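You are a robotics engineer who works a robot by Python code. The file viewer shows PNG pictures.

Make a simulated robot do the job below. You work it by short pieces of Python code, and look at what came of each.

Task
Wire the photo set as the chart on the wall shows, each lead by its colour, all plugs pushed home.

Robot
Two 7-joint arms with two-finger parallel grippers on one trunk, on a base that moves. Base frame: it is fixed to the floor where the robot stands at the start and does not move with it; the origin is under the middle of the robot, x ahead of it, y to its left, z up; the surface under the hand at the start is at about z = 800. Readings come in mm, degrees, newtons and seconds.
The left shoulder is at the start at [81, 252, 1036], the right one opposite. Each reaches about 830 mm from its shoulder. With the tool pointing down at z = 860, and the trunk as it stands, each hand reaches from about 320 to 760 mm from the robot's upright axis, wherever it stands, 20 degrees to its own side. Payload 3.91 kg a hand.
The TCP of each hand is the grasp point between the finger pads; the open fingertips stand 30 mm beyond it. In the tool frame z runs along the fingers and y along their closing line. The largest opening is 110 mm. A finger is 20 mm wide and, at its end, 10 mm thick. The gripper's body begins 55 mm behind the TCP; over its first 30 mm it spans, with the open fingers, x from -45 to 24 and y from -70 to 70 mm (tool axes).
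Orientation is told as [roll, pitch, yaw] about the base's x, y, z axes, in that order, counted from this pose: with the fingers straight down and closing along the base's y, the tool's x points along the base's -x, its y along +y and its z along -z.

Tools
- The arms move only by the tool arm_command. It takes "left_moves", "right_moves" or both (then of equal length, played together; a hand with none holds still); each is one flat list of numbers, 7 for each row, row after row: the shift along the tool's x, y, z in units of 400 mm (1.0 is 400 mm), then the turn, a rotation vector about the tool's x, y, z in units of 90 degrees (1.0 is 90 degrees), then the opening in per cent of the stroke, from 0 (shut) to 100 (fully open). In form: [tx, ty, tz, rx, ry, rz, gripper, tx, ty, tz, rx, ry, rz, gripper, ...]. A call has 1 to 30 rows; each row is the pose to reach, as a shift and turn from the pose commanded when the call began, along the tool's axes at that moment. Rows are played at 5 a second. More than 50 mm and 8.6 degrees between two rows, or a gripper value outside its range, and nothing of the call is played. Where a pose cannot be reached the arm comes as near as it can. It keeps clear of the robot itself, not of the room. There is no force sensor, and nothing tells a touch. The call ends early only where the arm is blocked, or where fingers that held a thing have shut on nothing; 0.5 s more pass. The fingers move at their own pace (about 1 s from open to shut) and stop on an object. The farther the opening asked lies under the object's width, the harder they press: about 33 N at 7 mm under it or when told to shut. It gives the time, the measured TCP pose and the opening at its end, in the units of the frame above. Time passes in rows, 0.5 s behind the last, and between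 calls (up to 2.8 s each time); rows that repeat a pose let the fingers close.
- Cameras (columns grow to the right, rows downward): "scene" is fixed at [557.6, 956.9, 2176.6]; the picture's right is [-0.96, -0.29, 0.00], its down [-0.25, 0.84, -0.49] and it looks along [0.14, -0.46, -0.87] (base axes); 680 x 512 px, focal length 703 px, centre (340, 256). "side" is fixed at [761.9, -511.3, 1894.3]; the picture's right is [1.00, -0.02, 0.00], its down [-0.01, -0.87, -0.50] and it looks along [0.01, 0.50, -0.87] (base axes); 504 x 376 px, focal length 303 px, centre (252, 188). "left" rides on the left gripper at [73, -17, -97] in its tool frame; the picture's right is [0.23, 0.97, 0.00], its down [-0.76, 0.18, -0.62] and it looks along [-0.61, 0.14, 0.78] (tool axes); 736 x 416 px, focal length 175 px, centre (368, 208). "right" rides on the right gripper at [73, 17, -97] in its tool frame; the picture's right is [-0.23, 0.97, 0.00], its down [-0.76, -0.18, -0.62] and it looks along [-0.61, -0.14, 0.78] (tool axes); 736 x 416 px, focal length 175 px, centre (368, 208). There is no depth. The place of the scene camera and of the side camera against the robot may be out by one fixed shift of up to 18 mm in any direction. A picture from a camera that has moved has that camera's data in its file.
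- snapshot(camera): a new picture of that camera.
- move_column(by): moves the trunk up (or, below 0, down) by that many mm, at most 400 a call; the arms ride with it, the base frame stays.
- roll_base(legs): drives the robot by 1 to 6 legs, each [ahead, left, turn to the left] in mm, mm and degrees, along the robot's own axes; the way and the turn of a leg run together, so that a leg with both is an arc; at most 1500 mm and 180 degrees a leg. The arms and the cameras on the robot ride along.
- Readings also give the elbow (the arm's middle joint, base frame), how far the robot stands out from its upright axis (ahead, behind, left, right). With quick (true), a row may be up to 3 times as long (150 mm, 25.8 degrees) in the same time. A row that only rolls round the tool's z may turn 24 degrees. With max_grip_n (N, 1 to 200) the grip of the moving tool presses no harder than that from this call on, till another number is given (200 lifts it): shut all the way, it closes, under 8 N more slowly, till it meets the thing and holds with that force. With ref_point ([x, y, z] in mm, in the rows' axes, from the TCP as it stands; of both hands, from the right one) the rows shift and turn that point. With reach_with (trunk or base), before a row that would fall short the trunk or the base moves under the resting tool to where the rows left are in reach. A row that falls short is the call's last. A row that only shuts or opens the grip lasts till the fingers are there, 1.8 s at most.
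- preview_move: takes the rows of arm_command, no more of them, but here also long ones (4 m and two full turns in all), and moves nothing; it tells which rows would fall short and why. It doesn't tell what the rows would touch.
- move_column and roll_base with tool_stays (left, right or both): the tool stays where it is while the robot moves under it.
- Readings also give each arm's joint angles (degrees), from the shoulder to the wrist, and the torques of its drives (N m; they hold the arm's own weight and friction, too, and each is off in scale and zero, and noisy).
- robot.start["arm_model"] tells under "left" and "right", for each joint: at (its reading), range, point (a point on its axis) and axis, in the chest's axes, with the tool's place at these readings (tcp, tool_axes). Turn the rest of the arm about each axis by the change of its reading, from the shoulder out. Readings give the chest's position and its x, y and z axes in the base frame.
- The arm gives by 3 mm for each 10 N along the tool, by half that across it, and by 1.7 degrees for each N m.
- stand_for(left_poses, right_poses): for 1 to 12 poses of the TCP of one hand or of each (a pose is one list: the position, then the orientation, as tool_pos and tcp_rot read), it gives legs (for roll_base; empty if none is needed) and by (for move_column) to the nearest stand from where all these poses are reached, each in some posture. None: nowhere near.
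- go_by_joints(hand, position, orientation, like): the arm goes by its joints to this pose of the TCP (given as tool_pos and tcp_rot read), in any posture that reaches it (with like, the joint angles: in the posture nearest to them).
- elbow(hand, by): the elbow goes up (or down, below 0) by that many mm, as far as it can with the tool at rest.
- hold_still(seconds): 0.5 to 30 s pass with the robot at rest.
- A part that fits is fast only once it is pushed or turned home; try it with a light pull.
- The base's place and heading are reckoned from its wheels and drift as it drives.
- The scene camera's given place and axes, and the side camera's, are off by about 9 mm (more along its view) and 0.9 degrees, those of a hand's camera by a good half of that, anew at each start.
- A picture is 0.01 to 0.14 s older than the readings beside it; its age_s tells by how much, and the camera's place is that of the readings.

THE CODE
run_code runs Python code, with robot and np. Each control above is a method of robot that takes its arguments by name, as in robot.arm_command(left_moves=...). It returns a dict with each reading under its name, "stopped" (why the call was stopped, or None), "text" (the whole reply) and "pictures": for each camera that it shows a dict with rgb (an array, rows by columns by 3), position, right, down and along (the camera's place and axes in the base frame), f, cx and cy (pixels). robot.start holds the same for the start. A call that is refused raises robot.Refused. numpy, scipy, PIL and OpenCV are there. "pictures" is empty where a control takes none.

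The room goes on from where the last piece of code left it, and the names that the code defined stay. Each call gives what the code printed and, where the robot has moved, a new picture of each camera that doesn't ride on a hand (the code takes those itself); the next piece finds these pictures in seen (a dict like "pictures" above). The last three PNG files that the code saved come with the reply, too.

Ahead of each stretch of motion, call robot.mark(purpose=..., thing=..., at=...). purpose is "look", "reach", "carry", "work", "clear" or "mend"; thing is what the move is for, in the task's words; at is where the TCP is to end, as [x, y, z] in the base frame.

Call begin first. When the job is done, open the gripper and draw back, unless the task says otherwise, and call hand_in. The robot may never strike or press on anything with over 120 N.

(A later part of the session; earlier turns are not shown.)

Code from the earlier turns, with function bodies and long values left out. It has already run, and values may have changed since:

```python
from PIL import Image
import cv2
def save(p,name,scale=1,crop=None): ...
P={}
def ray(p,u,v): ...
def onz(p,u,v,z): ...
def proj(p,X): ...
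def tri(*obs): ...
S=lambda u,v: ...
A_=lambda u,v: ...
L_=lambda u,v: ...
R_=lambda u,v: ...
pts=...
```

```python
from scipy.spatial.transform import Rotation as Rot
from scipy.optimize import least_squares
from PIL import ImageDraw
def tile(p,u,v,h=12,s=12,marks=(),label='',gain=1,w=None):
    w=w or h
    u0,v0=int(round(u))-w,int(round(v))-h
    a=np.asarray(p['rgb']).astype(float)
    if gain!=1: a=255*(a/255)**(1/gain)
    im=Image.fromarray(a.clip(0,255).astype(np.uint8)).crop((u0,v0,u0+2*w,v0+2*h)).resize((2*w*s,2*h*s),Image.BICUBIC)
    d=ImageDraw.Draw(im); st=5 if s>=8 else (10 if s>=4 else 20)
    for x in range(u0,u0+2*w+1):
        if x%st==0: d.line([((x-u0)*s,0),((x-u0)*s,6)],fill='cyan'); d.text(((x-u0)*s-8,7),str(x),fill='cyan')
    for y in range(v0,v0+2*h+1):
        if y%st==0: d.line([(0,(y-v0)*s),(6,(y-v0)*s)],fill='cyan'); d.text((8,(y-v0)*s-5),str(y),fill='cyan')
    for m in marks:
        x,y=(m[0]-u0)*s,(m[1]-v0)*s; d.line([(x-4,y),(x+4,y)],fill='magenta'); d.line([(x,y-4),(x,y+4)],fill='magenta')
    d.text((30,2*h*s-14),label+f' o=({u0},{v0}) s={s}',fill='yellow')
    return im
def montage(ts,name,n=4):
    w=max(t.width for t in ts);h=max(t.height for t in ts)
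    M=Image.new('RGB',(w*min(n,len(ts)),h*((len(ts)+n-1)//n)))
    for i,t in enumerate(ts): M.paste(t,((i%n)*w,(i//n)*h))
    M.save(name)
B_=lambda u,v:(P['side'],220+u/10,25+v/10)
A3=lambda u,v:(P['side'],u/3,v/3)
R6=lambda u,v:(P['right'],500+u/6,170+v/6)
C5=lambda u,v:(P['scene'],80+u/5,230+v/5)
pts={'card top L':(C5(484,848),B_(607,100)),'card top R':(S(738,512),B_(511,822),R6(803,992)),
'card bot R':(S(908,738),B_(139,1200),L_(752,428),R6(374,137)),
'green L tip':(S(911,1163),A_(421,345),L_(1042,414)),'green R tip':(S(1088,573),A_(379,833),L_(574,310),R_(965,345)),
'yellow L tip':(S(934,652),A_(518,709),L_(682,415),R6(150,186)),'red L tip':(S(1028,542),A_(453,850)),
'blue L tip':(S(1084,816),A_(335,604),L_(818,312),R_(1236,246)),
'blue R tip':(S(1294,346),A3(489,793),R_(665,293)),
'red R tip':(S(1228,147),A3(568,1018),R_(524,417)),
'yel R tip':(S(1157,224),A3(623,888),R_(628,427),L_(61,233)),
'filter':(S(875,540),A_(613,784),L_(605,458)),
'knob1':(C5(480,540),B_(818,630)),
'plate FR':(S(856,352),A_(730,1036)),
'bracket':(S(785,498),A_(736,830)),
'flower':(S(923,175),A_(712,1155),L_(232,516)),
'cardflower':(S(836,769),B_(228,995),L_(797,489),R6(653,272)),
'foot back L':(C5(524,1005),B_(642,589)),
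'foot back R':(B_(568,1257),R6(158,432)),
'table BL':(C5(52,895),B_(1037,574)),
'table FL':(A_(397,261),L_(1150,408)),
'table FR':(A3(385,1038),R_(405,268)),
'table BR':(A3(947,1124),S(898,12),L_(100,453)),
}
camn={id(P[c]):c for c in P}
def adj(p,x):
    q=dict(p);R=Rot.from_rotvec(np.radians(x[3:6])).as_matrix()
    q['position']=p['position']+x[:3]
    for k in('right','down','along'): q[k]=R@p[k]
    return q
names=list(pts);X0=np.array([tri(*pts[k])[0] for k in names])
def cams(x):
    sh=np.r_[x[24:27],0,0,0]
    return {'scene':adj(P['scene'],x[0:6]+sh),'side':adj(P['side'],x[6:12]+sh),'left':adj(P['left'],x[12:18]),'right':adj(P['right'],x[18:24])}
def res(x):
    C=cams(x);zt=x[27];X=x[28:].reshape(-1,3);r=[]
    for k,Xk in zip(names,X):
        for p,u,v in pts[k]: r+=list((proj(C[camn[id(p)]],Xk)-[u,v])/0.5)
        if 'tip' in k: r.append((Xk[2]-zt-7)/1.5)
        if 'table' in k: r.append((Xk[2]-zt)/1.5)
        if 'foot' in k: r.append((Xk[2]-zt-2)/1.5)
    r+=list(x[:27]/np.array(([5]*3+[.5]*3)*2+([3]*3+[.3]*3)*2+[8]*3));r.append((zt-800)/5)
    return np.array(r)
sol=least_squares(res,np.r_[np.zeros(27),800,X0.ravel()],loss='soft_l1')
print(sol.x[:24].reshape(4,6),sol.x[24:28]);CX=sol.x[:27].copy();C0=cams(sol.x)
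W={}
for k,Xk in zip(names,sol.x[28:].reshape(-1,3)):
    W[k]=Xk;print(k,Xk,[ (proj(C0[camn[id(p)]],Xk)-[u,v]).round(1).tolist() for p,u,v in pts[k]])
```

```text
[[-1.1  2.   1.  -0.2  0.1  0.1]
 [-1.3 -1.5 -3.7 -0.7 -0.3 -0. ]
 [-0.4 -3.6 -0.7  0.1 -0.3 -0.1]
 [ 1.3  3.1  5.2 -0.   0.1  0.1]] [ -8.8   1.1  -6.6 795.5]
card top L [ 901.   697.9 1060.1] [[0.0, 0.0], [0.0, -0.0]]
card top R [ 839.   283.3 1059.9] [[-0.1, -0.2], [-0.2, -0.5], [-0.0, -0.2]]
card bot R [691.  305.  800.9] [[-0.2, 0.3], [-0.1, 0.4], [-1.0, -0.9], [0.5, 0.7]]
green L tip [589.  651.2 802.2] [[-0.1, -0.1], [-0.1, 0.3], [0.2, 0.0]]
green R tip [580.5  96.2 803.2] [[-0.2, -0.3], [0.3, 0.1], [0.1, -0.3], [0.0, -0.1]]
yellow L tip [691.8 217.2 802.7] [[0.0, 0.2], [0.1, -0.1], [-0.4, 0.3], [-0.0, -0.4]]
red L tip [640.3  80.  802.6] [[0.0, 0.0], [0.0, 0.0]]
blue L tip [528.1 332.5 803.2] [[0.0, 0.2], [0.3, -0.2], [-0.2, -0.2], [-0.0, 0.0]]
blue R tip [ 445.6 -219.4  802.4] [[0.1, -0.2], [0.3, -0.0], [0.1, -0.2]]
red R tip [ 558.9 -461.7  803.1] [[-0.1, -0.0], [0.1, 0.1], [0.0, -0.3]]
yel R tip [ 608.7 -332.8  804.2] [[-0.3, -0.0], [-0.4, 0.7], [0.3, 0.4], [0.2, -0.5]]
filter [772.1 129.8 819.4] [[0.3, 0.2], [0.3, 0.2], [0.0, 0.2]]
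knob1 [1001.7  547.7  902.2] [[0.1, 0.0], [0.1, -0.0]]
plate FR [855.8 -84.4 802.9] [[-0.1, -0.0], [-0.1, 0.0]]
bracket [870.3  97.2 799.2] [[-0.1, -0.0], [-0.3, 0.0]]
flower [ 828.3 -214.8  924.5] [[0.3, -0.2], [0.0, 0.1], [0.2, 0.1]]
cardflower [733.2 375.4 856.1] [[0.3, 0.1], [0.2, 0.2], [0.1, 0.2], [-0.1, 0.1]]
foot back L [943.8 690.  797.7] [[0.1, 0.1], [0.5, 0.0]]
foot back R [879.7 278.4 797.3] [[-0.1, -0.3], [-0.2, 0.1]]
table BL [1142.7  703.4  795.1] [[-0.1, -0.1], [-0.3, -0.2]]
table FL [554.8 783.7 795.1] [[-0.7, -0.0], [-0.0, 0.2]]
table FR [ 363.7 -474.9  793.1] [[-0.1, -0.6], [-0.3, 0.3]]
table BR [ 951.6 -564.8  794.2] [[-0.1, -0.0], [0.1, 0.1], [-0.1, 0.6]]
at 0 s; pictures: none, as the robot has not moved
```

```python
YAW=-8.6
RT=Rot.from_euler('z',YAW,degrees=True).as_matrix()
def toT(X): return RT.T@np.array(X,float)
def frT(X): return RT@np.array(X,float)
def camT(p):
    q=dict(p)
    for k in('position','right','down','along'): q[k]=toT(p[k])
    return q
for k in W: print(k,toT(W[k]))
CT={c:camT(C0[c]) for c in C0}
def projN(p,X):
    d=X-p['position'];z=d@p['along']
    return p['cx']+p['f']*(d@p['right'])/z,p['cy']+p['f']*(d@p['down'])/z,z
def ortho(p,O,a,b,ra,rb,s,step=50,gain=1,grid=True):
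    # picture x runs along a from ra[0] to ra[1], y along b
    na=int(abs(ra[1]-ra[0])*s);nb=int(abs(rb[1]-rb[0])*s)
    A=ra[0]+(np.arange(na)+.5)/s*np.sign(ra[1]-ra[0]);B=rb[0]+(np.arange(nb)+.5)/s*np.sign(rb[1]-rb[0])
    X=np.array(O,float)+A[None,:,None]*np.array(a)+B[:,None,None]*np.array(b)
    u,v,z=projN(p,X);u[z<=0]=-10
    src=np.asarray(p['rgb']).astype(np.float32)
    im=cv2.remap(src,(u-.5).astype(np.float32),(v-.5).astype(np.float32),cv2.INTER_CUBIC).clip(0,255)
    im=Image.fromarray((255*(im/255)**(1/gain)).astype(np.uint8));d=ImageDraw.Draw(im)
    xs=[t for t in range(int(min(ra)),int(max(ra))+1) if t%step==0];ys=[t for t in range(int(min(rb)),int(max(rb))+1) if t%step==0]
    for t in xs:
        x=abs(t-ra[0])*s;d.line([(x,0),(x,8)],fill='cyan');d.text((x-8,9),str(t),fill='cyan')
    for t in ys:
        y=abs(t-rb[0])*s;d.line([(0,y),(8,y)],fill='cyan');d.text((10,y-5),str(t),fill='cyan')
    if grid:
        for t in xs:
            for w in ys:
                x=abs(t-ra[0])*s;y=abs(w-rb[0])*s;d.ellipse([x-1,y-1,x+1,y+1],fill='cyan')
    return im
def top(p,z,rv,ru,s,**k): return ortho(p,[0,0,z],[0,1,0],[1,0,0],rv,ru,s,**k)
def front(p,u,rv,rz,s,**k): return ortho(p,[u,0,0],[0,1,0],[0,0,1],rv,rz,s,**k)
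def onu(p,u,v,U):
    o,d=ray(p,u,v); return o+d*(U-o[0])/d[0]
montage([top(CT['scene'],802,(900,-450),(1060,400),1.1),top(CT['side'],802,(900,-450),(1060,400),1.1)],'a.png',1)
montage([front(CT['scene'],863,(880,20),(1000,780),1.8,step=20,gain=1.6,grid=False),front(CT['right'],863,(880,20),(1000,780),1.8,step=20,gain=1.6,grid=False)],'b.png',1)
```

```text
card top L [ 786.5  824.8 1060.1]
card top R [ 787.2  405.6 1059.9]
card bot R [637.6 404.9 800.9]
green L tip [485.  732.  802.2]
green R tip [559.6 181.9 803.2]
yellow L tip [651.5 318.3 802.7]
red L tip [621.2 174.9 802.6]
blue L tip [472.5 407.7 803.2]
blue R tip [ 473.4 -150.3  802.4]
red R tip [ 621.6 -372.9  803.1]
yel R tip [ 651.6 -238.   804.2]
filter [744.  243.8 819.4]
knob1 [908.5 691.3 902.2]
plate FR [858.8  44.5 802.9]
bracket [846.  226.3 799.2]
flower [851.1 -88.5 924.5]
cardflower [668.9 480.8 856.1]
foot back L [830.  823.4 797.7]
foot back R [828.2 406.8 797.3]
table BL [1024.6  866.4  795.1]
table FL [431.4 857.8 795.1]
table FR [ 430.7 -415.2  793.1]
table BR [1025.3 -416.2  794.2]
at 0 s; pictures: a.png, b.png
```

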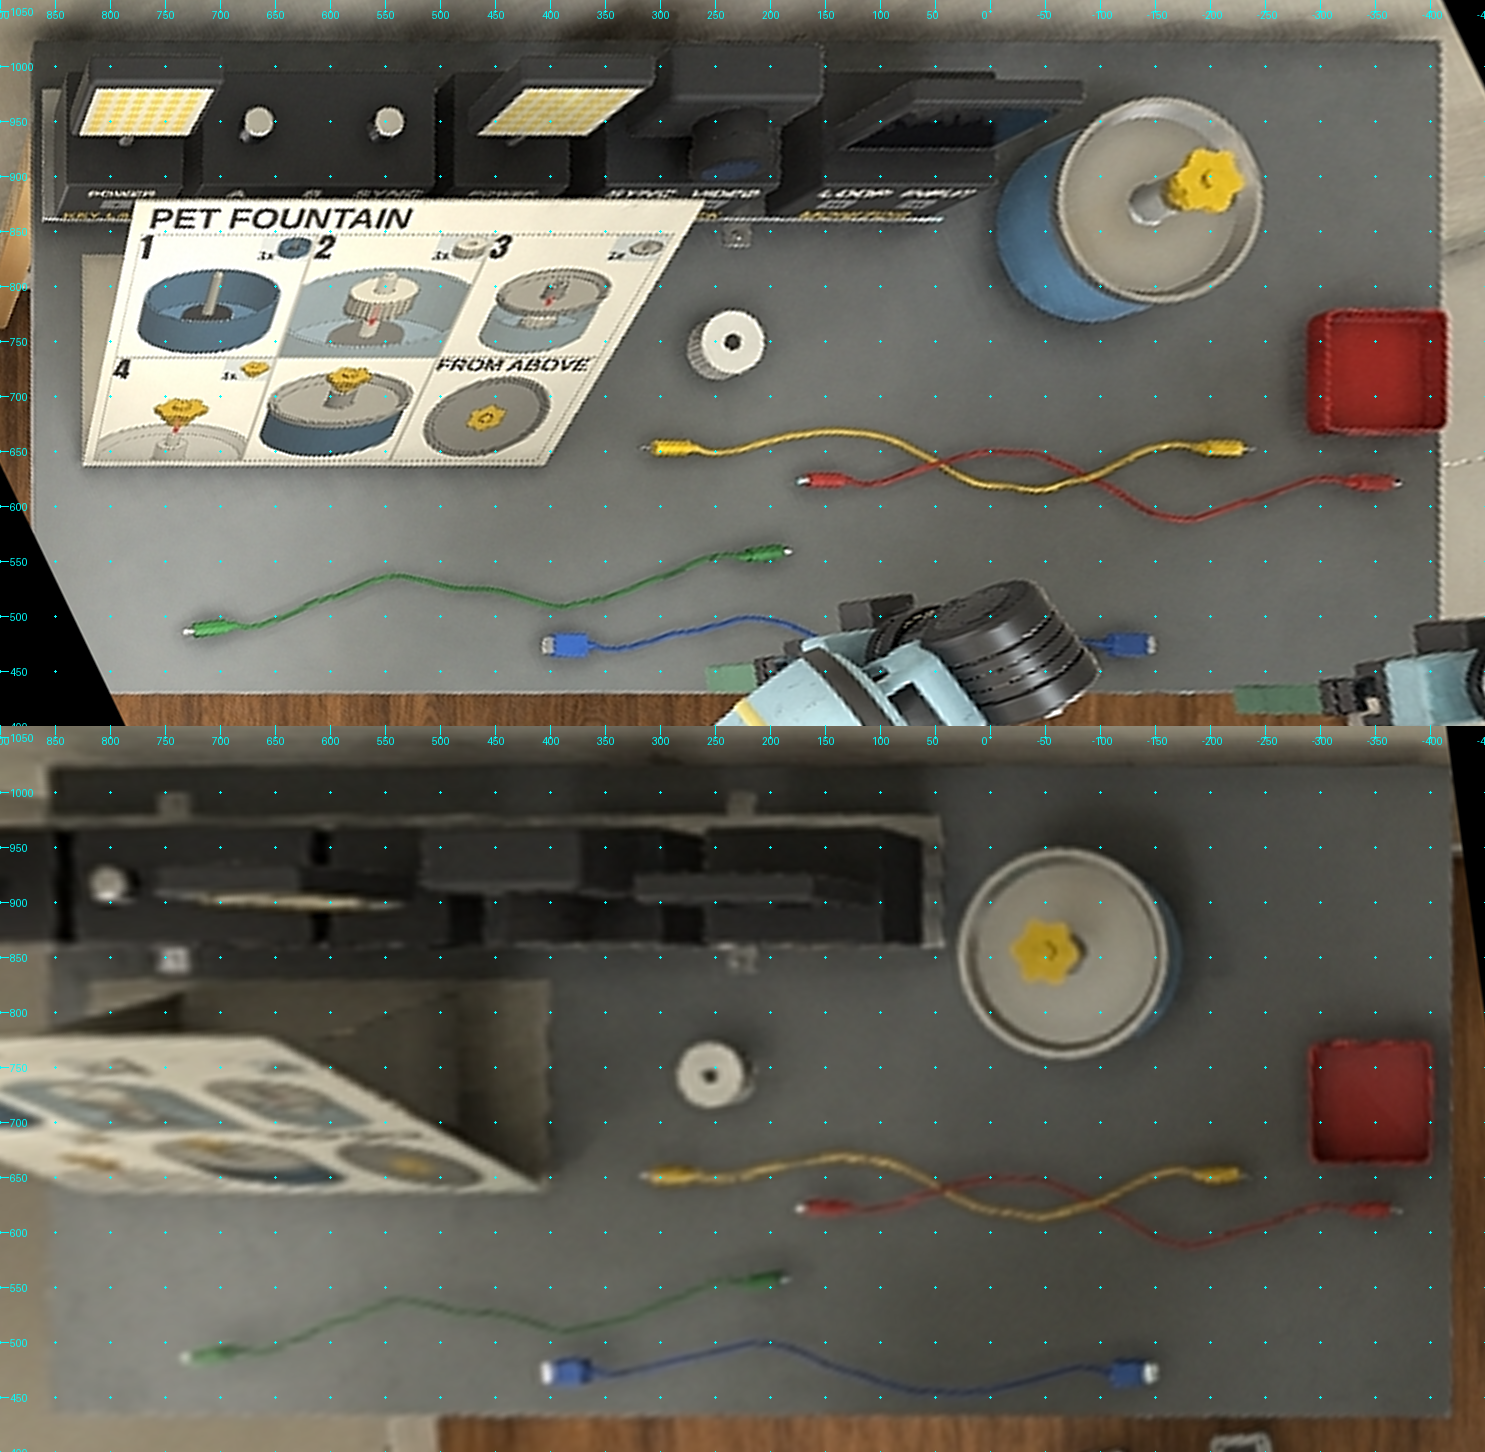

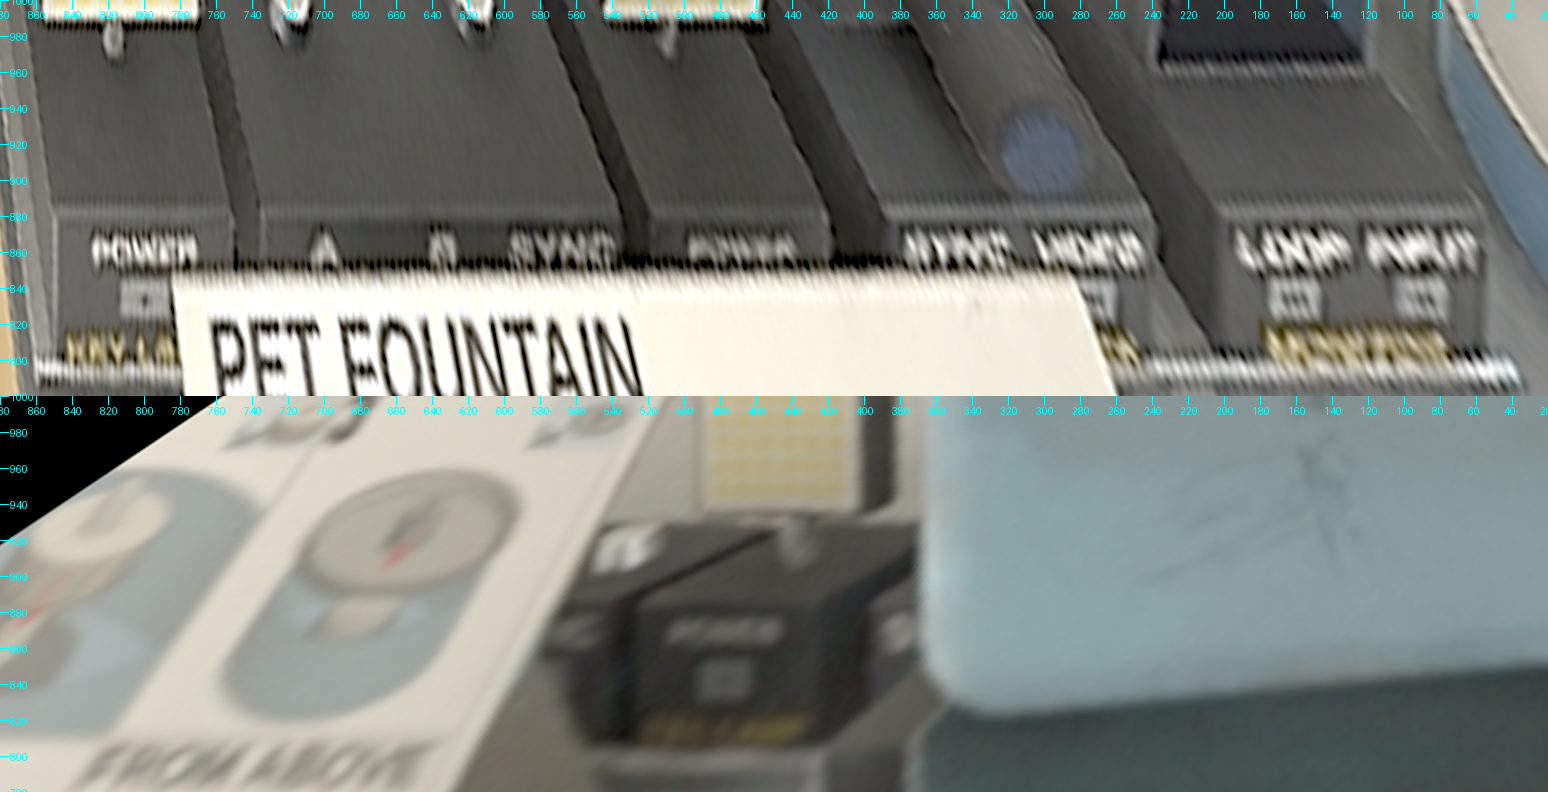

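```python
AM=robot.start['arm_model']
R0=np.diag([-1.,1,-1])
def rpy2R(r): return Rot.from_euler('xyz',r,degrees=True).as_matrix()@R0
def R2rpy(R): return Rot.from_matrix(R@R0.T).as_euler('xyz',degrees=True)
def rv(v): return Rot.from_rotvec(np.radians(v)).as_matrix()
def rod(a,t):
    K=np.array([[0,-a[2],a[1]],[a[2],0,-a[0]],[-a[1],a[0],0]]);return np.eye(3)+np.sin(t)*K+(1-np.cos(t))*K@K
MM={h:dict(at=np.array(m['at']),pt=np.array(m['point']),ax=np.array(m['axis'])/np.linalg.norm(m['axis'],axis=1)[:,None],tcp=np.array(m['tcp']),T=np.array(m['tool_axes']).T,rg=np.array(m['range'])) for h,m in AM.items()}
def fk(h,q,ch):
    m=MM[h];t,R=ch;pts=[];axs=[]
    for i in range(7):
        p=m['pt'][i];pts.append(R@p+t);axs.append(R@m['ax'][i])
        Ri=rod(m['ax'][i],np.radians(q[i]-m['at'][i]));t=t+R@(p-Ri@p);R=R@Ri
    return R@m['tcp']+t,R@m['T'],np.array(pts),np.array(axs)
def chest(r): return np.array(r['chest position']),np.array(r['chest axes']).T
for h in('left','right'):
    p,R,pt,_=fk(h,robot.start[h+'_joint angles'],chest(robot.start));print(p,R2rpy(R),pt[[1,3,5]])
def ik(h,p,R,ch,q0,it=80,mid=0.0):
    q=np.array(q0,float);rg=MM[h]['rg']
    for _ in range(it):
        pp,RR,pt,ax=fk(h,q,ch);e=np.r_[(p-pp)/300,Rot.from_matrix(R@RR.T).as_rotvec()]
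        J=np.vstack([np.cross(ax,pp-pt).T/300,ax.T])
        free=np.ones(7)
        for k in range(3):
            Jf=J*free;Ji=Jf.T@np.linalg.inv(Jf@Jf.T+1e-3*np.eye(6));dq=Ji@e
            if mid:
                s=(q-rg.mean(1))/(rg[:,1]-rg[:,0])*2;dq+=(np.eye(7)-Ji@Jf)@(-mid*s**5*free)
            bad=((q<=rg[:,0]+1e-6)&(dq<0))|((q>=rg[:,1]-1e-6)&(dq>0))
            if not bad.any():break
            free[bad]=0
        dq=np.degrees(dq);dq*=min(1,15/max(abs(dq).max(),1e-9));q=np.clip(q+dq,rg[:,0],rg[:,1])
        if abs(dq).max()<0.02:break
    pp,RR,pt,ax=fk(h,q,ch)
    return q,np.linalg.norm(p-pp),np.degrees(Rot.from_matrix(R@RR.T).magnitude()),pt
def Rtool(yaw,tilt,roll=0): # table frame; plug points along yaw; fingers lean forward by tilt
    return rv([0,0,yaw])@rv([roll,0,0])@rv([0,-tilt,0])@R0
def ony(p,u,v,Y):
    o,d=ray(p,u,v); return o+d*(Y-o[1])/d[1]
print('knee',ony(C0['scene'],1440/2.5,720/2.5,150),'belly',ony(C0['scene'],1590/2.5,560/2.5,130),tri((C0['scene'],1500/2.5,280/2.5),(C0['side'],303/3,255/3)))
for T in ([830,800,865],[830,470,865],[1100,250,865],[900,250,1300]):
    print(robot.stand_for(left_poses=[list(frT(T))+list(R2rpy(RT@Rtool(0,15)))])['text'])
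save(P['side'],'a.png',12,(110,45,200,150));save(P['scene'],'b.png',8,(520,0,640,140))
```

```text
[ 484.8  242.8 1043.9] [ 0.  -0.1  0. ] [[  80.7  252.2 1036.8]
 [ 327.2  469.8 1096.2]
 [ 484.5  242.7 1233.9]]
[ 409.6 -137.7 1066.7] [-0.  -0.1 -0.1] [[  80.7 -251.8 1036.8]
 [ 365.4 -408.3 1115. ]
 [ 409.5 -137.7 1256.7]]
knee [251.6 150.  798.1] belly [ 216.   130.  1048.9] (array([ 365.9,  125.7, 1309. ]), [1.6, 1.6])
legs: [[375.0, 225.0, 0.0]]
by: 0.0
legs: [[300.0, 0.0, 0.0]]
by: 0.0
legs: [[300.0, 150.0, 0.0], [0.0, 0.0, -60.0]]
by: 100.0
legs: [[375.0, -75.0, 0.0], [0.0, 0.0, -15.0]]
by: 100.0
at 0 s; pictures: scene, side, a.png, b.png
```

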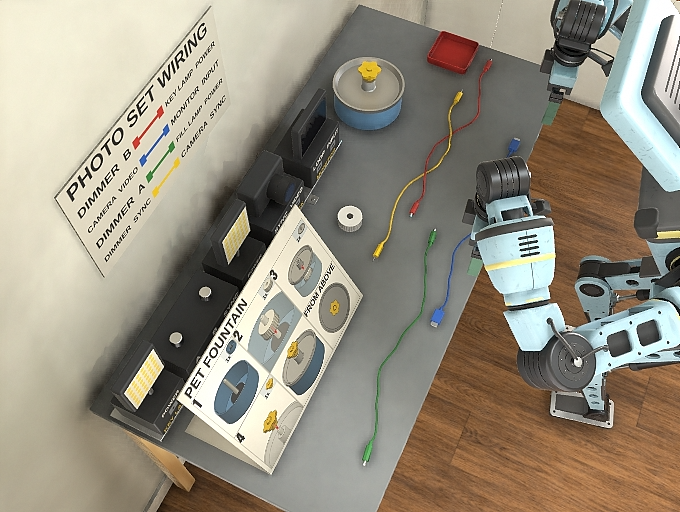

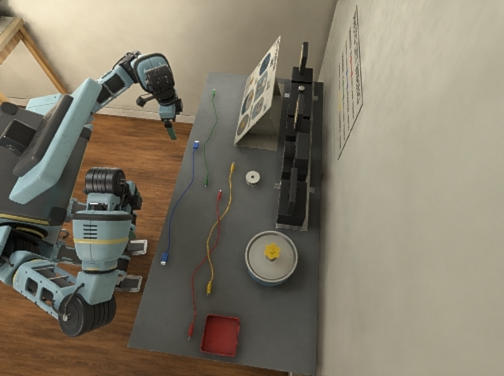

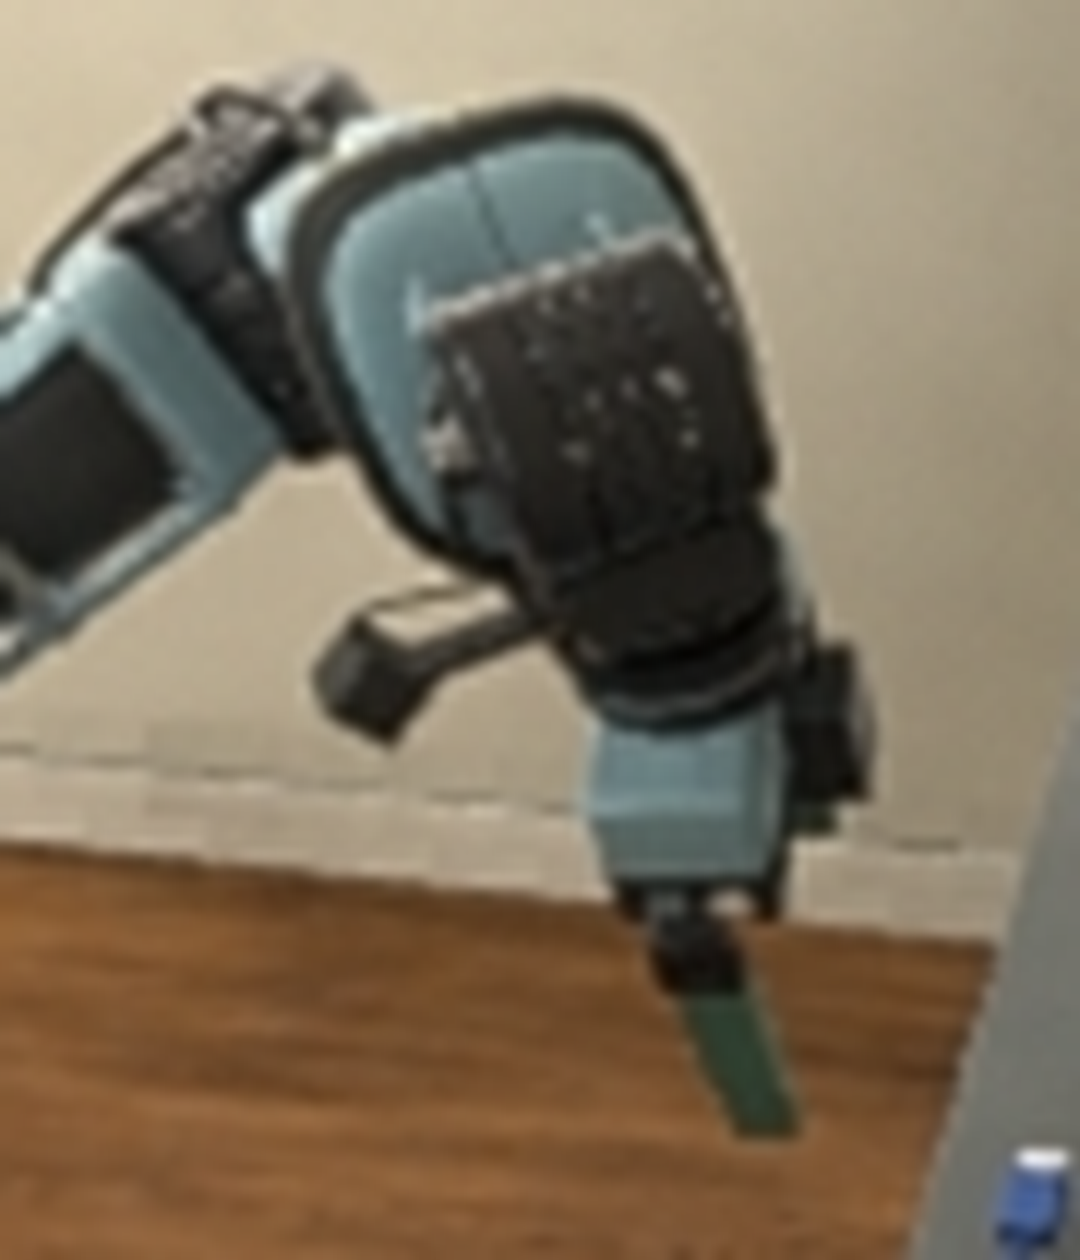

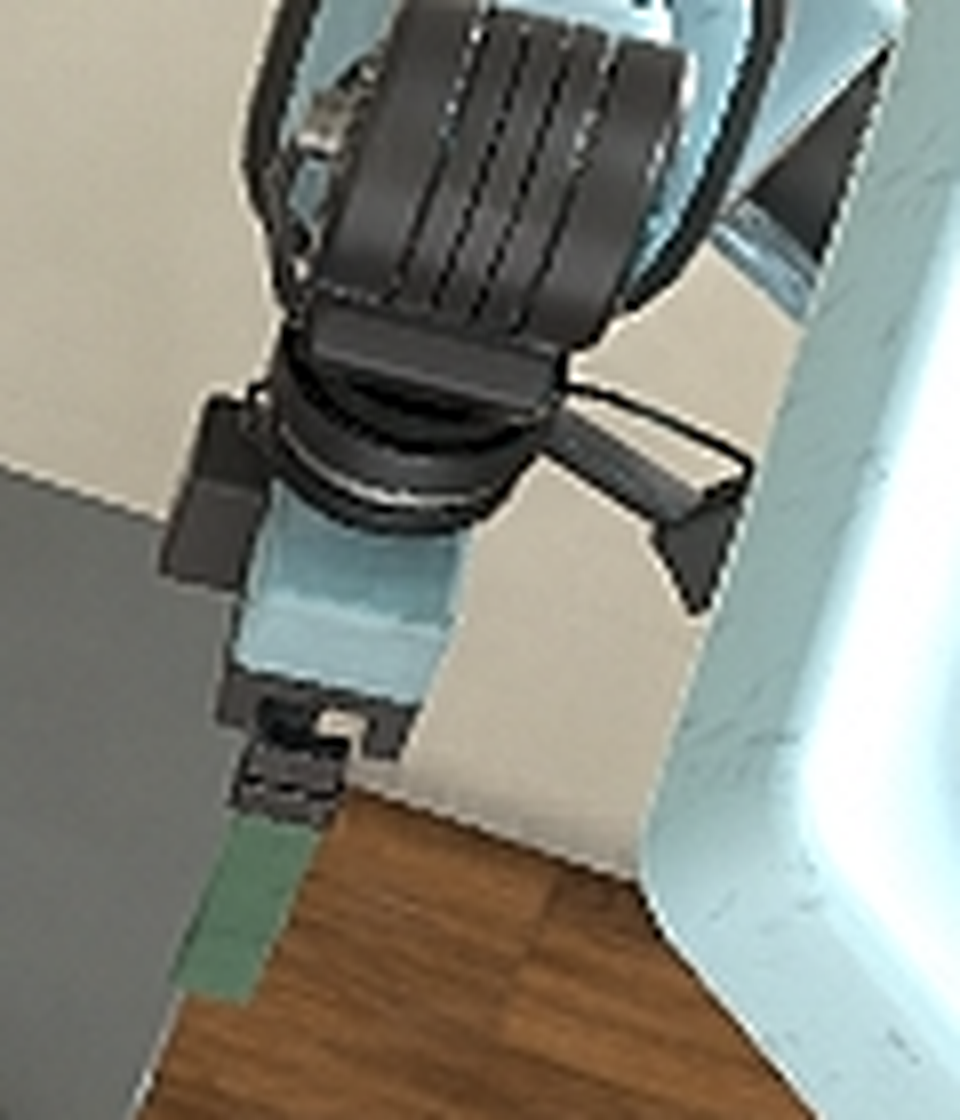

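```python
def chT(U,V,hd=0,z=1048,pitch=33.8,x=64):
    Rz=rv([0,0,hd]);return np.array([U,V,z])+Rz@[x,0,0],Rz@rv([0,pitch,0])
sC=np.array([.5,0,.866]);nC=np.array([-.866,0,.5]);eV=np.array([0,1.,0])
def Rcard(al,sg=1):
    a=np.radians(al);z=-sC*np.cos(a)+eV*np.sin(a);x=sg*(sC*np.sin(a)+eV*np.cos(a));return Rot.from_matrix(np.c_[x,np.cross(z,x),z]).as_matrix()
qL=robot.start['left_joint angles'];qR=robot.start['right_joint angles']
G=np.array([787,615,1060.])-10*sC
for tr in ((1048,33.8,64),(1150,24,50)):
  for U,V,hd in((280,450,0),(280,550,0),(280,400,20),(280,330,30)):
    for al,sg in((0,1),(25,1),(0,-1),(20,-1)):
        q,e,a,pt=ik('right',G,Rcard(al,sg),chT(U,V,hd,*tr),qR,mid=.2)
        print(tr[0],U,V,hd,al,sg,q.round(),round(e),round(a),pt[3].round())
tg={'redL':([621,148,826],Rtool(90,15)),'yelL':([651,290,826],Rtool(90,15)),'yelR':([650,90,826],Rtool(-90,15)),'grL':([485,705,826],Rtool(90,15)),'grR':([560,210,826],Rtool(-90,15)),'key':([835,800,863],Rtool(0,15)),'fill':([835,470,863],Rtool(0,15)),'csync':([835,347,863],Rtool(0,15))}
for tr in ((1048,33.8,64),(1150,24,50)):
  for U,V,hd in((280,330,0),(250,250,0)):
    for k,(p,R) in tg.items():
        q,e,a,pt=ik('left',np.array(p),R,chT(U,V,hd,*tr),qL,mid=.2)
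        print(tr[0],U,V,hd,k,q.round(),round(e),round(a),pt[3].round())
```

```text
1048 280 450 0 0 1 [ 143.  -23.  -88.   28.  130. -115.  152.] 41 4 [ 638.  356. 1135.]
1048 280 450 0 25 1 [ 136.  -17.  -72.   33.  124. -101.  158.] 0 0 [ 661.  324. 1111.]
1048 280 450 0 0 -1 [ 143.  -23.  -88.   28.  130. -115.  -28.] 41 4 [ 638.  356. 1135.]
1048 280 450 0 20 -1 [ 140.  -23.  -79.   22.  128. -107.  -28.] 2 0 [ 643.  355. 1123.]
1048 280 550 0 0 1 [ 152.  -16. -118.   33.  156. -115.  141.] 1 0 [ 644.  416. 1170.]
1048 280 550 0 25 1 [137.   5. -80.  60. 134. -96. 162.] 0 0 [ 685.  301. 1116.]
1048 280 550 0 0 -1 [ 151.  -16. -117.   34.  156. -115.  -39.] 1 0 [ 644.  415. 1170.]
1048 280 550 0 20 -1 [ 133.    0.  -71.   56.  124. -105.  -16.] 0 0 [ 688.  326. 1099.]
1048 280 400 20 0 1 [ 144.   -9.  -97.   31.  137. -115.  159.] 0 0 [ 703.  370. 1143.]
1048 280 400 20 25 1 [140.  13. -88.  65. 136. -84. 172.] 0 0 [ 756.  256. 1132.]
1048 280 400 20 0 -1 [ 143.   -8.  -96.   31.  136. -115.  -20.] 0 0 [ 704.  370. 1143.]
1048 280 400 20 20 -1 [130.   7. -67.  60. 118. -99.  -2.] 0 0 [ 757.  289. 1087.]
1048 280 330 30 0 1 [ 142.   -6.  -97.   25.  135. -115.  162.] 0 0 [ 712.  365. 1138.]
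1048 280 330 30 25 1 [ 146.   17. -100.   65.  144.  -77.  172.] 0 0 [ 774.  244. 1157.]
1048 280 330 30 0 -1 [ 142.   -6.  -95.   26.  134. -115.  -18.] 1 0 [ 714.  364. 1138.]
1048 280 330 30 20 -1 [130.  12. -66.  59. 115. -97.   2.] 0 0 [ 780.  282. 1083.]
1150 280 450 0 0 1 [ 116.  -23.  -69.   31.  100. -115.  152.] 37 3 [ 643.  354. 1162.]
1150 280 450 0 25 1 [116. -14. -78.  40. 120. -93. 154.] 0 0 [ 663.  308. 1158.]
1150 280 450 0 0 -1 [ 121.  -23.  -85.   28.  117. -110.  -30.] 32 5 [ 641.  356. 1179.]
1150 280 450 0 20 -1 [ 116.  -20.  -73.   30.  113. -100.  -29.] 0 0 [ 651.  338. 1161.]
1150 280 550 0 0 1 [ 123.  -11.  -94.   41.  125. -111.  147.] 0 0 [ 665.  392. 1193.]
1150 280 550 0 25 1 [118.   6. -85.  64. 128. -88. 156.] 0 0 [ 681.  291. 1166.]
1150 280 550 0 0 -1 [ 122.  -11.  -89.   41.  121. -113.  -31.] 0 0 [ 666.  391. 1185.]
1150 280 550 0 20 -1 [114.   2. -76.  60. 119. -98. -21.] 0 0 [ 682.  313. 1148.]
1150 280 400 20 0 1 [ 122.   -5.  -92.   39.  125. -107.  159.] 0 0 [ 716.  353. 1187.]
1150 280 400 20 25 1 [120.  14. -90.  69. 129. -77. 168.] 0 0 [ 757.  248. 1178.]
1150 280 400 20 0 -1 [ 119.   -5.  -84.   39.  118. -109.  -19.] 0 0 [ 718.  353. 1176.]
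1150 280 400 20 20 -1 [111.  10. -72.  64. 113. -91.  -7.] 0 0 [ 753.  274. 1135.]
1150 280 330 30 0 1 [ 121.   -2.  -90.   35.  123. -106.  163.] 0 0 [ 730.  346. 1183.]
1150 280 330 30 25 1 [122.  19. -93.  68. 130. -73. 172.] 0 0 [ 783.  238. 1183.]
1150 280 330 30 0 -1 [ 119.   -2.  -82.   35.  115. -109.  -16.] 0 0 [ 730.  347. 1173.]
1150 280 330 30 20 -1 [110.  14. -70.  63. 110. -90.  -3.] 0 0 [ 777.  266. 1131.]
1048 280 330 0 redL [114. -23. -87.  76. -97. 109.  14.] 21 5 [652. 424. 991.]
1048 280 330 0 yelL [ 133.   -2. -102.  102.  -80.   90.   13.] 0 0 [ 689.  539. 1082.]
1048 280 330 0 yelR [ 122.  -19.  -94.   80.  -93.   72. -171.] 0 0 [ 666.  447. 1028.]
1048 280 330 0 grL [ 42. 107. -26. 144. -94.  80. -39.] 78 9 [ 376.  904. 1125.]
1048 280 330 0 grR [ 126.   -3.  -97.  118.  -99.   70. -147.] 0 0 [ 691.  536. 1049.]
1048 280 330 0 key [ 116.   72.  -79.   95.  -98.   80. -157.] 0 0 [ 491.  889. 1025.]
1048 280 330 0 fill [ 128.   35.  -93.  104. -101.   83. -109.] 0 0 [ 650.  747. 1055.]
1048 280 330 0 csync [ 130.   15.  -96.   93.  -99.   82. -101.] 0 0 [ 688.  639. 1067.]
1048 250 250 0 redL [ 131.  -13. -101.   89.  -80.   92.   10.] 0 0 [ 647.  400. 1073.]
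1048 250 250 0 yelL [ 133.   12. -104.  111.  -84.   91.    7.] 0 0 [ 659.  540. 1083.]
1048 250 250 0 yelR [ 124.   -4.  -95.   93.  -92.   70. -172.] 0 0 [ 660.  447. 1036.]
1048 250 250 0 grL [  63.  119.  -52.  144. -100.   68.  -51.] 26 3 [ 278.  805. 1169.]
1048 250 250 0 grR [ 126.   13.  -97.  128.  -99.   70. -153.] 0 0 [ 661.  548. 1048.]
1048 250 250 0 key [ 129.   69.  -95.   77.  -91.   75. -172.] 3 1 [ 475.  803. 1047.]
1048 250 250 0 fill [ 126.   44.  -91.  100. -101.   82. -122.] 0 0 [ 592.  710. 1045.]
1048 250 250 0 csync [ 128.   26.  -94.   94. -100.   82. -111.] 0 0 [ 642.  620. 1058.]
1150 280 330 0 redL [  84.  -23.  -85.   69. -121.  111.    4.] 23 4 [604. 424. 995.]
1150 280 330 0 yelL [ 109.   -4. -109.   96.  -94.   87.   10.] 0 0 [ 677.  533. 1106.]
1150 280 330 0 yelR [ 106.  -20. -106.   74.  -97.   60. -172.] 8 2 [ 647.  442. 1091.]
1150 280 330 0 grL [  39.   87.  -56.  144. -129.   84.  -26.] 42 4 [ 375.  913. 1107.]
1150 280 330 0 grR [ 110.   -4. -111.  112. -111.   60. -148.] 0 0 [ 676.  528. 1106.]
1150 280 330 0 key [  99.   68.  -86.   89. -101.   66. -157.] 0 0 [ 494.  881. 1105.]
1150 280 330 0 fill [ 108.   33.  -99.   99. -111.   74. -109.] 0 0 [ 643.  736. 1109.]
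1150 280 330 0 csync [ 110.   13. -101.   87. -108.   74. -102.] 0 0 [ 678.  628. 1114.]
1150 250 250 0 redL [ 107.  -14. -106.   82.  -93.   90.    7.] 0 0 [ 631.  396. 1093.]
1150 250 250 0 yelL [ 111.   10. -110.  104.  -97.   86.    5.] 0 0 [ 650.  531. 1113.]
1150 250 250 0 yelR [ 111.   -6. -109.   87.  -96.   56. -172.] 9 2 [ 645.  436. 1112.]
1150 250 250 0 grL [  55.  103.  -72.  143. -128.   70.  -35.] 0 0 [ 303.  833. 1185.]
1150 250 250 0 grR [ 114.    9. -115.  121. -111.   55. -152.] 0 0 [ 651.  529. 1129.]
1150 250 250 0 key [ 109.   65. -100.   71.  -90.   60. -172.] 6 1 [ 483.  792. 1122.]
1150 250 250 0 fill [ 107.   41.  -97.   95. -109.   71. -122.] 0 0 [ 586.  698. 1106.]
1150 250 250 0 csync [ 109.   24. -100.   88. -108.   73. -111.] 0 0 [ 634.  608. 1111.]
at 0 s; pictures: none, as the robot has not moved
```

```python
robot.mark(purpose='reach',thing='card that stands before the sockets of the photo set',at=list(frT(G)))
r=robot.move_column(by=110);print(r['text'])
```

```text
time: 1.9
left_tool_pos: [486.3, 243.2, 1151.9]
left_tcp_rot: [0.0, 0.2, 0.2]
left_finger_gap: 109.9
left_joint angles: [127.0, 43.6, -70.9, 97.4, -77.4, 115.2, -121.9]
left_joint torques: [12.62, -1.4, 7.66, -1.98, 0.23, -0.29, 0.28]
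left_elbow: [314.7, 461.2, 1206.2]
right_tool_pos: [410.7, -138.7, 1175.8]
right_tcp_rot: [0.0, 0.2, 0.0]
right_finger_gap: 110.1
right_joint angles: [128.8, 32.0, -65.9, 107.3, 111.7, -115.4, 82.8]
right_joint torques: [20.1, -0.86, 9.43, -2.92, 0.1, -0.23, 0.02]
right_elbow: [347.6, -401.9, 1220.9]
trunk travel left (down, up): [-407.0, 107.0]
robot x, y, heading: [1.6, 0.6, -0.1]
stands out: [538.0, 287.0, 537.0, 477.0]
chest position: [44.1, -0.1, 1154.8]
chest axes: [[0.8992, 0.0, -0.4376], [0.0, 1.0, 0.0], [0.4376, 0.0, 0.8992]]
at 2 s; pictures: scene, side
```

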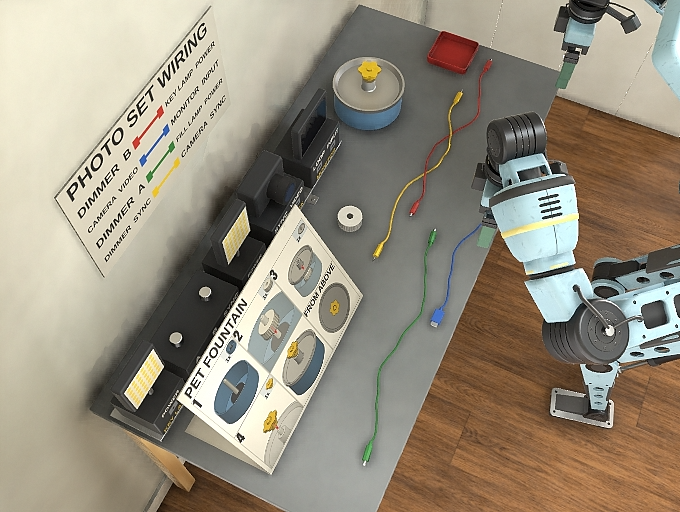

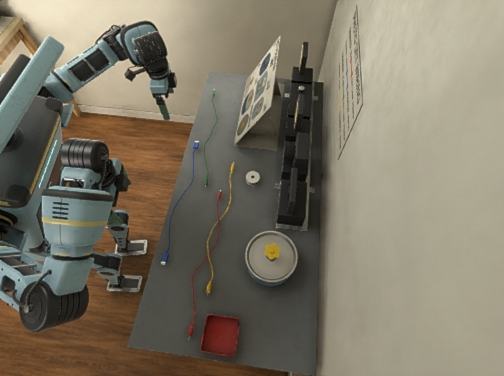

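```python
def snap(*cs):
    return {c:robot.snapshot(camera=c)['pictures'][c] for c in (cs or ('scene','side','left','right'))}
P1=snap();r1=r
TR=(1154.8,25.95,42.5)
for U,V,hd in((280,310,32),(270,330,30),(270,380,22),(260,420,18),(260,540,0),(280,330,20)):
    for dz in(0,70):
        q,e,a,pt=ik('right',G+[0,0,dz],Rcard(20,-1),chT(U,V,hd,*TR),r['right_joint angles'],mid=.2)
        print(U,V,hd,dz,q.round(),round(e),round(a),pt[3].round())
save(P1['side'],'a.png',6,(0,100,200,340));save(P1['scene'],'b.png',5,(480,180,680,440));save(P1['right'],'c.png',2)
```

```text
280 310 32 0 [112.  12. -69.  58. 109. -90.  -5.] 0 0 [ 768.  268. 1135.]
280 310 32 70 [119.  10. -68.  53. 112. -95.  -3.] 0 0 [ 762.  279. 1177.]
270 330 30 0 [112.  12. -70.  57. 110. -91.  -7.] 0 0 [ 756.  272. 1136.]
270 330 30 70 [120.  10. -69.  52. 113. -96.  -6.] 0 0 [ 749.  283. 1179.]
270 380 22 0 [113.   7. -71.  56. 111. -93. -11.] 0 0 [ 735.  281. 1140.]
270 380 22 70 [120.   5. -70.  51. 115. -98.  -9.] 0 0 [ 729.  293. 1182.]
260 420 18 0 [114.   7. -72.  56. 113. -94. -14.] 0 0 [ 717.  290. 1143.]
260 420 18 70 [ 121.    5.  -71.   50.  117. -100.  -13.] 0 0 [ 711.  303. 1185.]
260 540 0 0 [ 116.   -4.  -76.   46.  117. -101.  -29.] 0 0 [ 650.  340. 1156.]
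260 540 0 70 [ 124.   -7.  -74.   39.  120. -107.  -28.] 0 0 [ 643.  357. 1198.]
280 330 20 0 [116.  -8. -69.  35. 108. -95. -18.] 0 0 [ 703.  296. 1154.]
280 330 20 70 [ 124.  -13.  -65.   24.  108. -101.  -19.] 0 0 [ 682.  317. 1200.]
at 2 s; pictures: a.png, b.png, c.png
```

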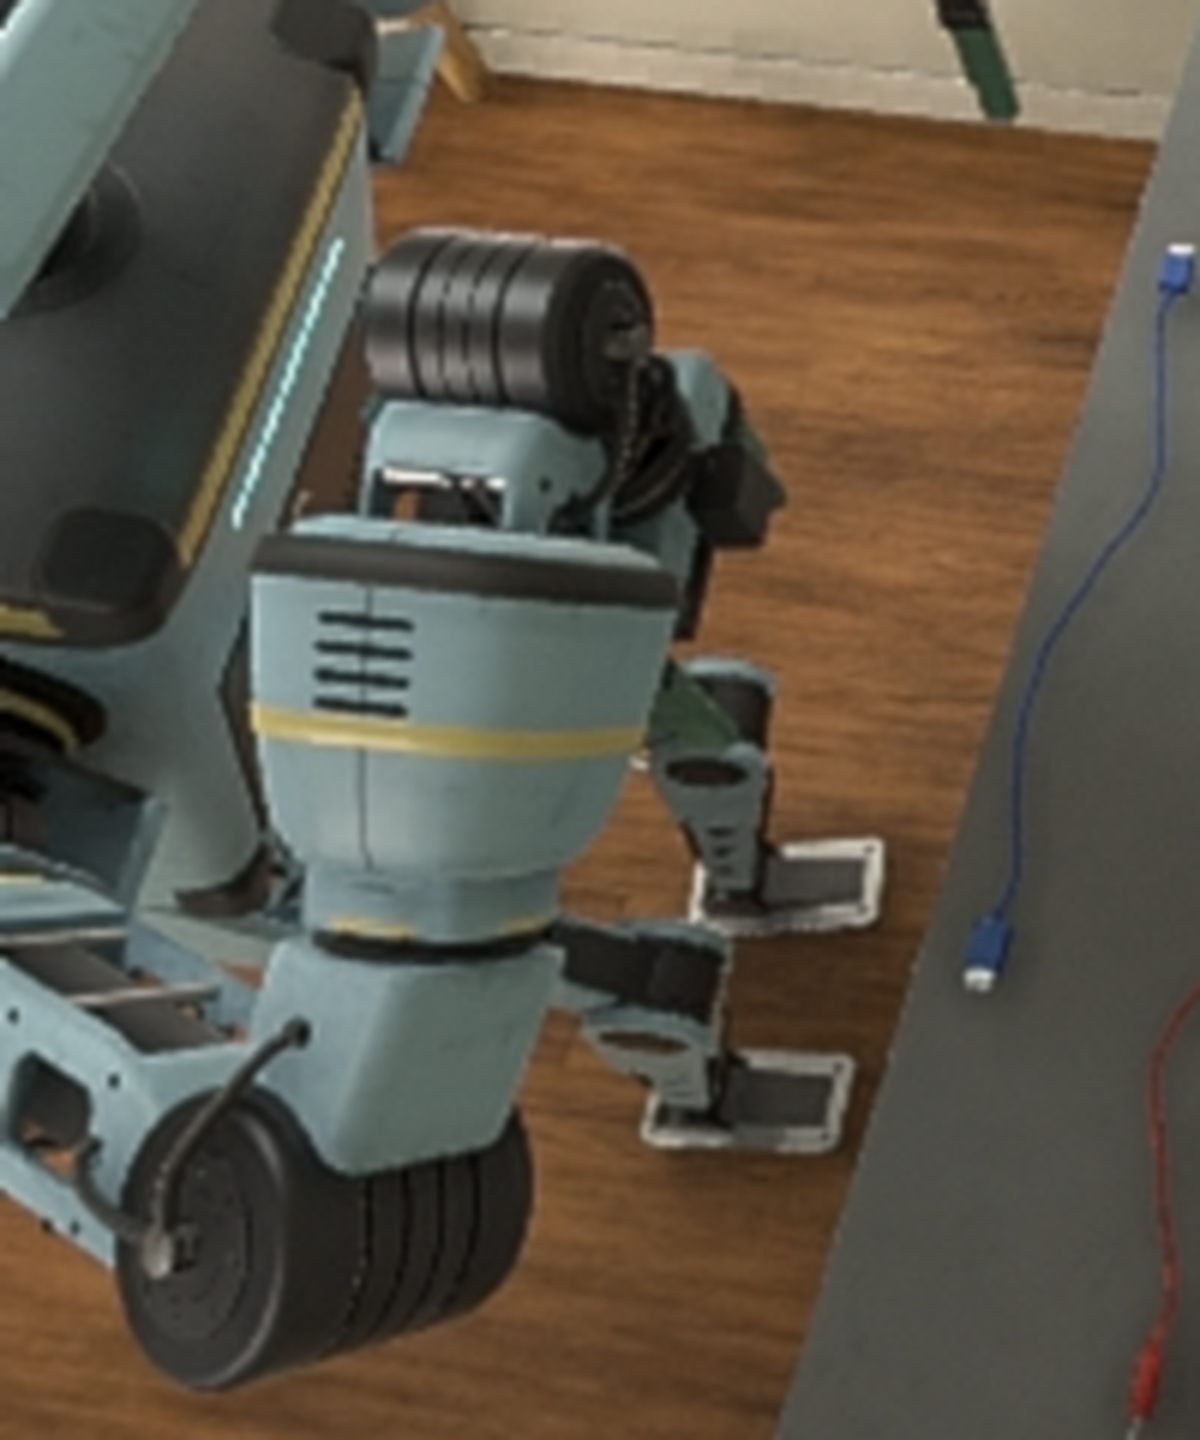

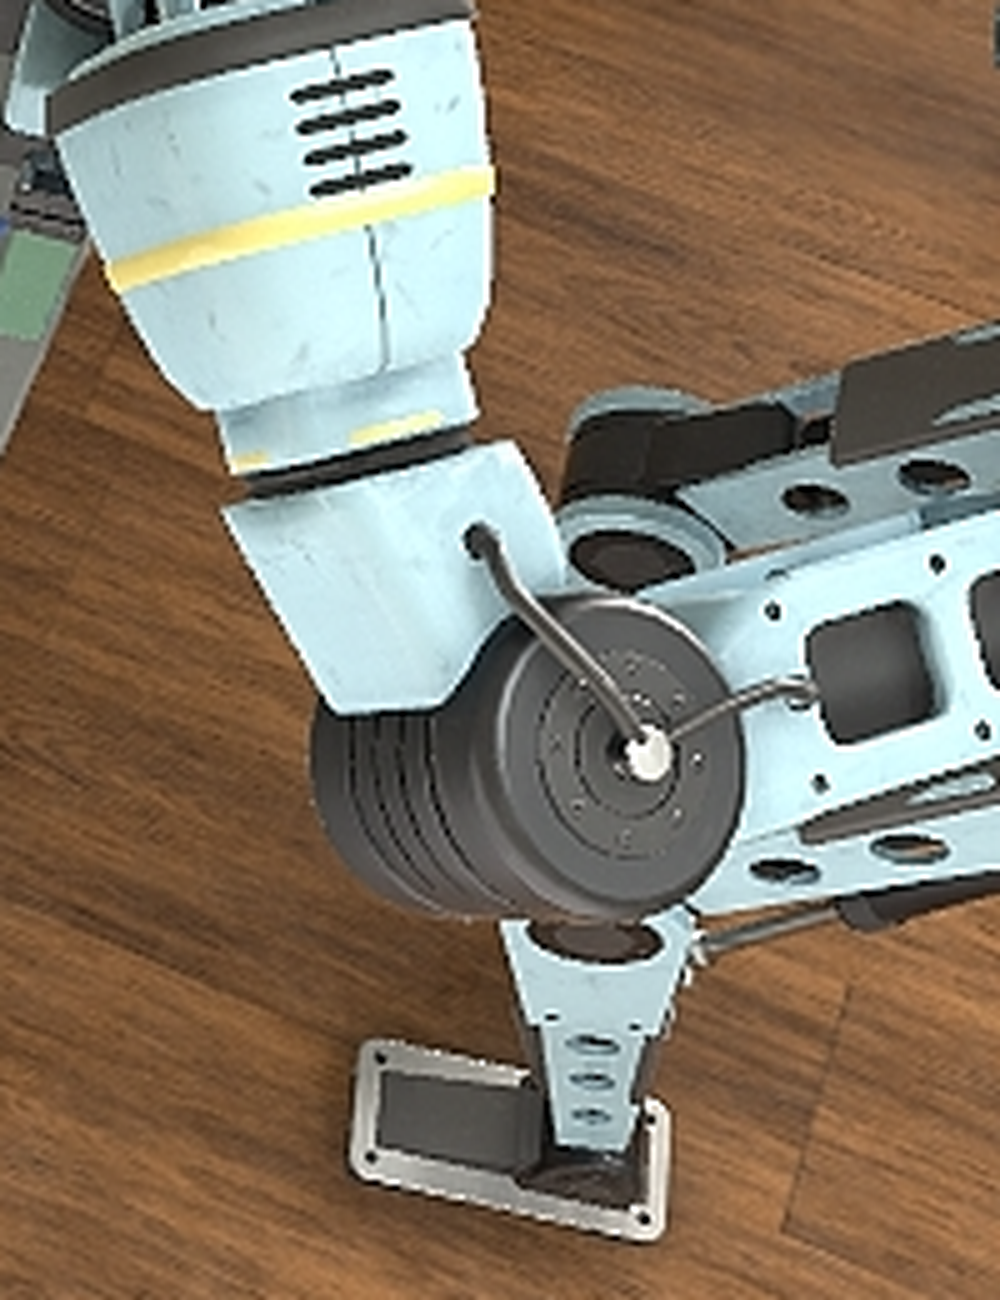

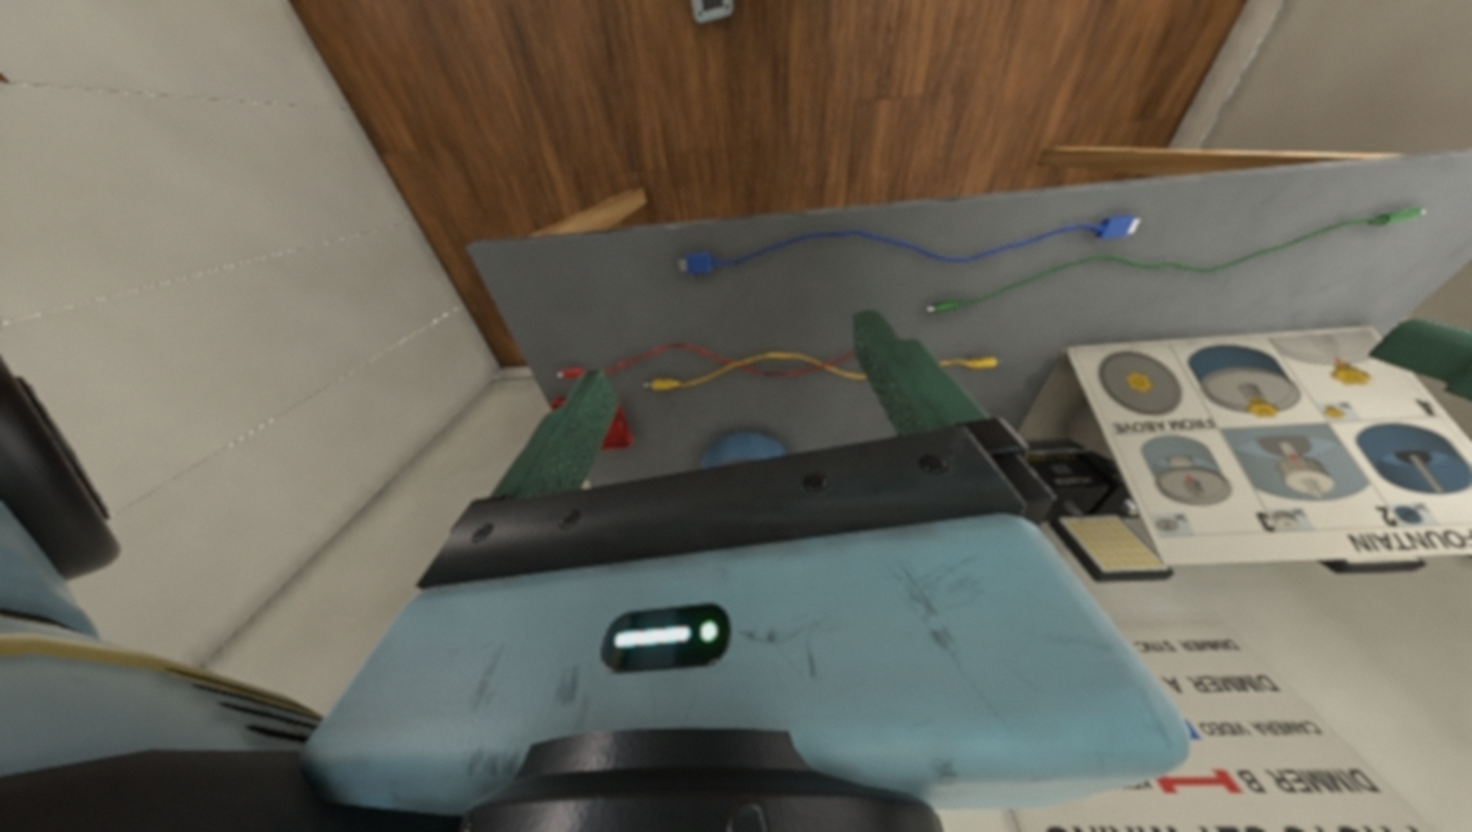

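```python
def leg_to(U,V,hd,r):
    x,y,h=r['robot x, y, heading'];t=frT([U,V,0]);th=hd+YAW-h
    d=rv([0,0,-h-th/2])@(t-[x,y,0])/np.sinc(np.radians(th)/2/np.pi)
    return [float(d[0]),float(d[1]),float(th)]
lg=leg_to(265,380,22,r);print(lg)
r=robot.roll_base(legs=[lg]);print(r['text'])
P2=snap();r2=r
save(P2['left'],'l.png',2);save(P2['right'],'r.png',2)
```

```text
[354.78189265765997, 297.1922190746697, 13.5]
time: 5.3
left_tool_pos: [735.7, 685.4, 1153.0]
left_tcp_rot: [0.0, 0.2, 13.3]
left_finger_gap: 109.9
left_joint angles: [127.1, 43.6, -70.9, 97.4, -77.3, 115.3, -121.8]
left_joint torques: [12.18, -1.32, 7.54, -1.86, 0.05, -0.35, 0.26]
left_elbow: [520.1, 856.3, 1203.3]
right_tool_pos: [748.8, 298.1, 1174.9]
right_tcp_rot: [0.0, 0.1, 13.2]
right_finger_gap: 110.1
right_joint angles: [128.9, 32.0, -65.8, 107.4, 111.7, -115.4, 82.9]
right_joint torques: [19.11, -0.25, 9.4, -2.29, -0.08, -0.08, -0.05]
right_elbow: [749.1, 22.4, 1223.1]
trunk travel left (down, up): [-409.0, 106.0]
robot x, y, heading: [319.9, 339.7, 13.3]
stands out: [536.0, 288.0, 536.0, 479.0]
chest position: [360.2, 348.6, 1154.9]
chest axes: [[0.8759, 0.2058, -0.4365], [-0.2283, 0.9736, 0.0009], [0.4251, 0.0989, 0.8997]]
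at 5 s; pictures: scene, side, l.png, r.png
```

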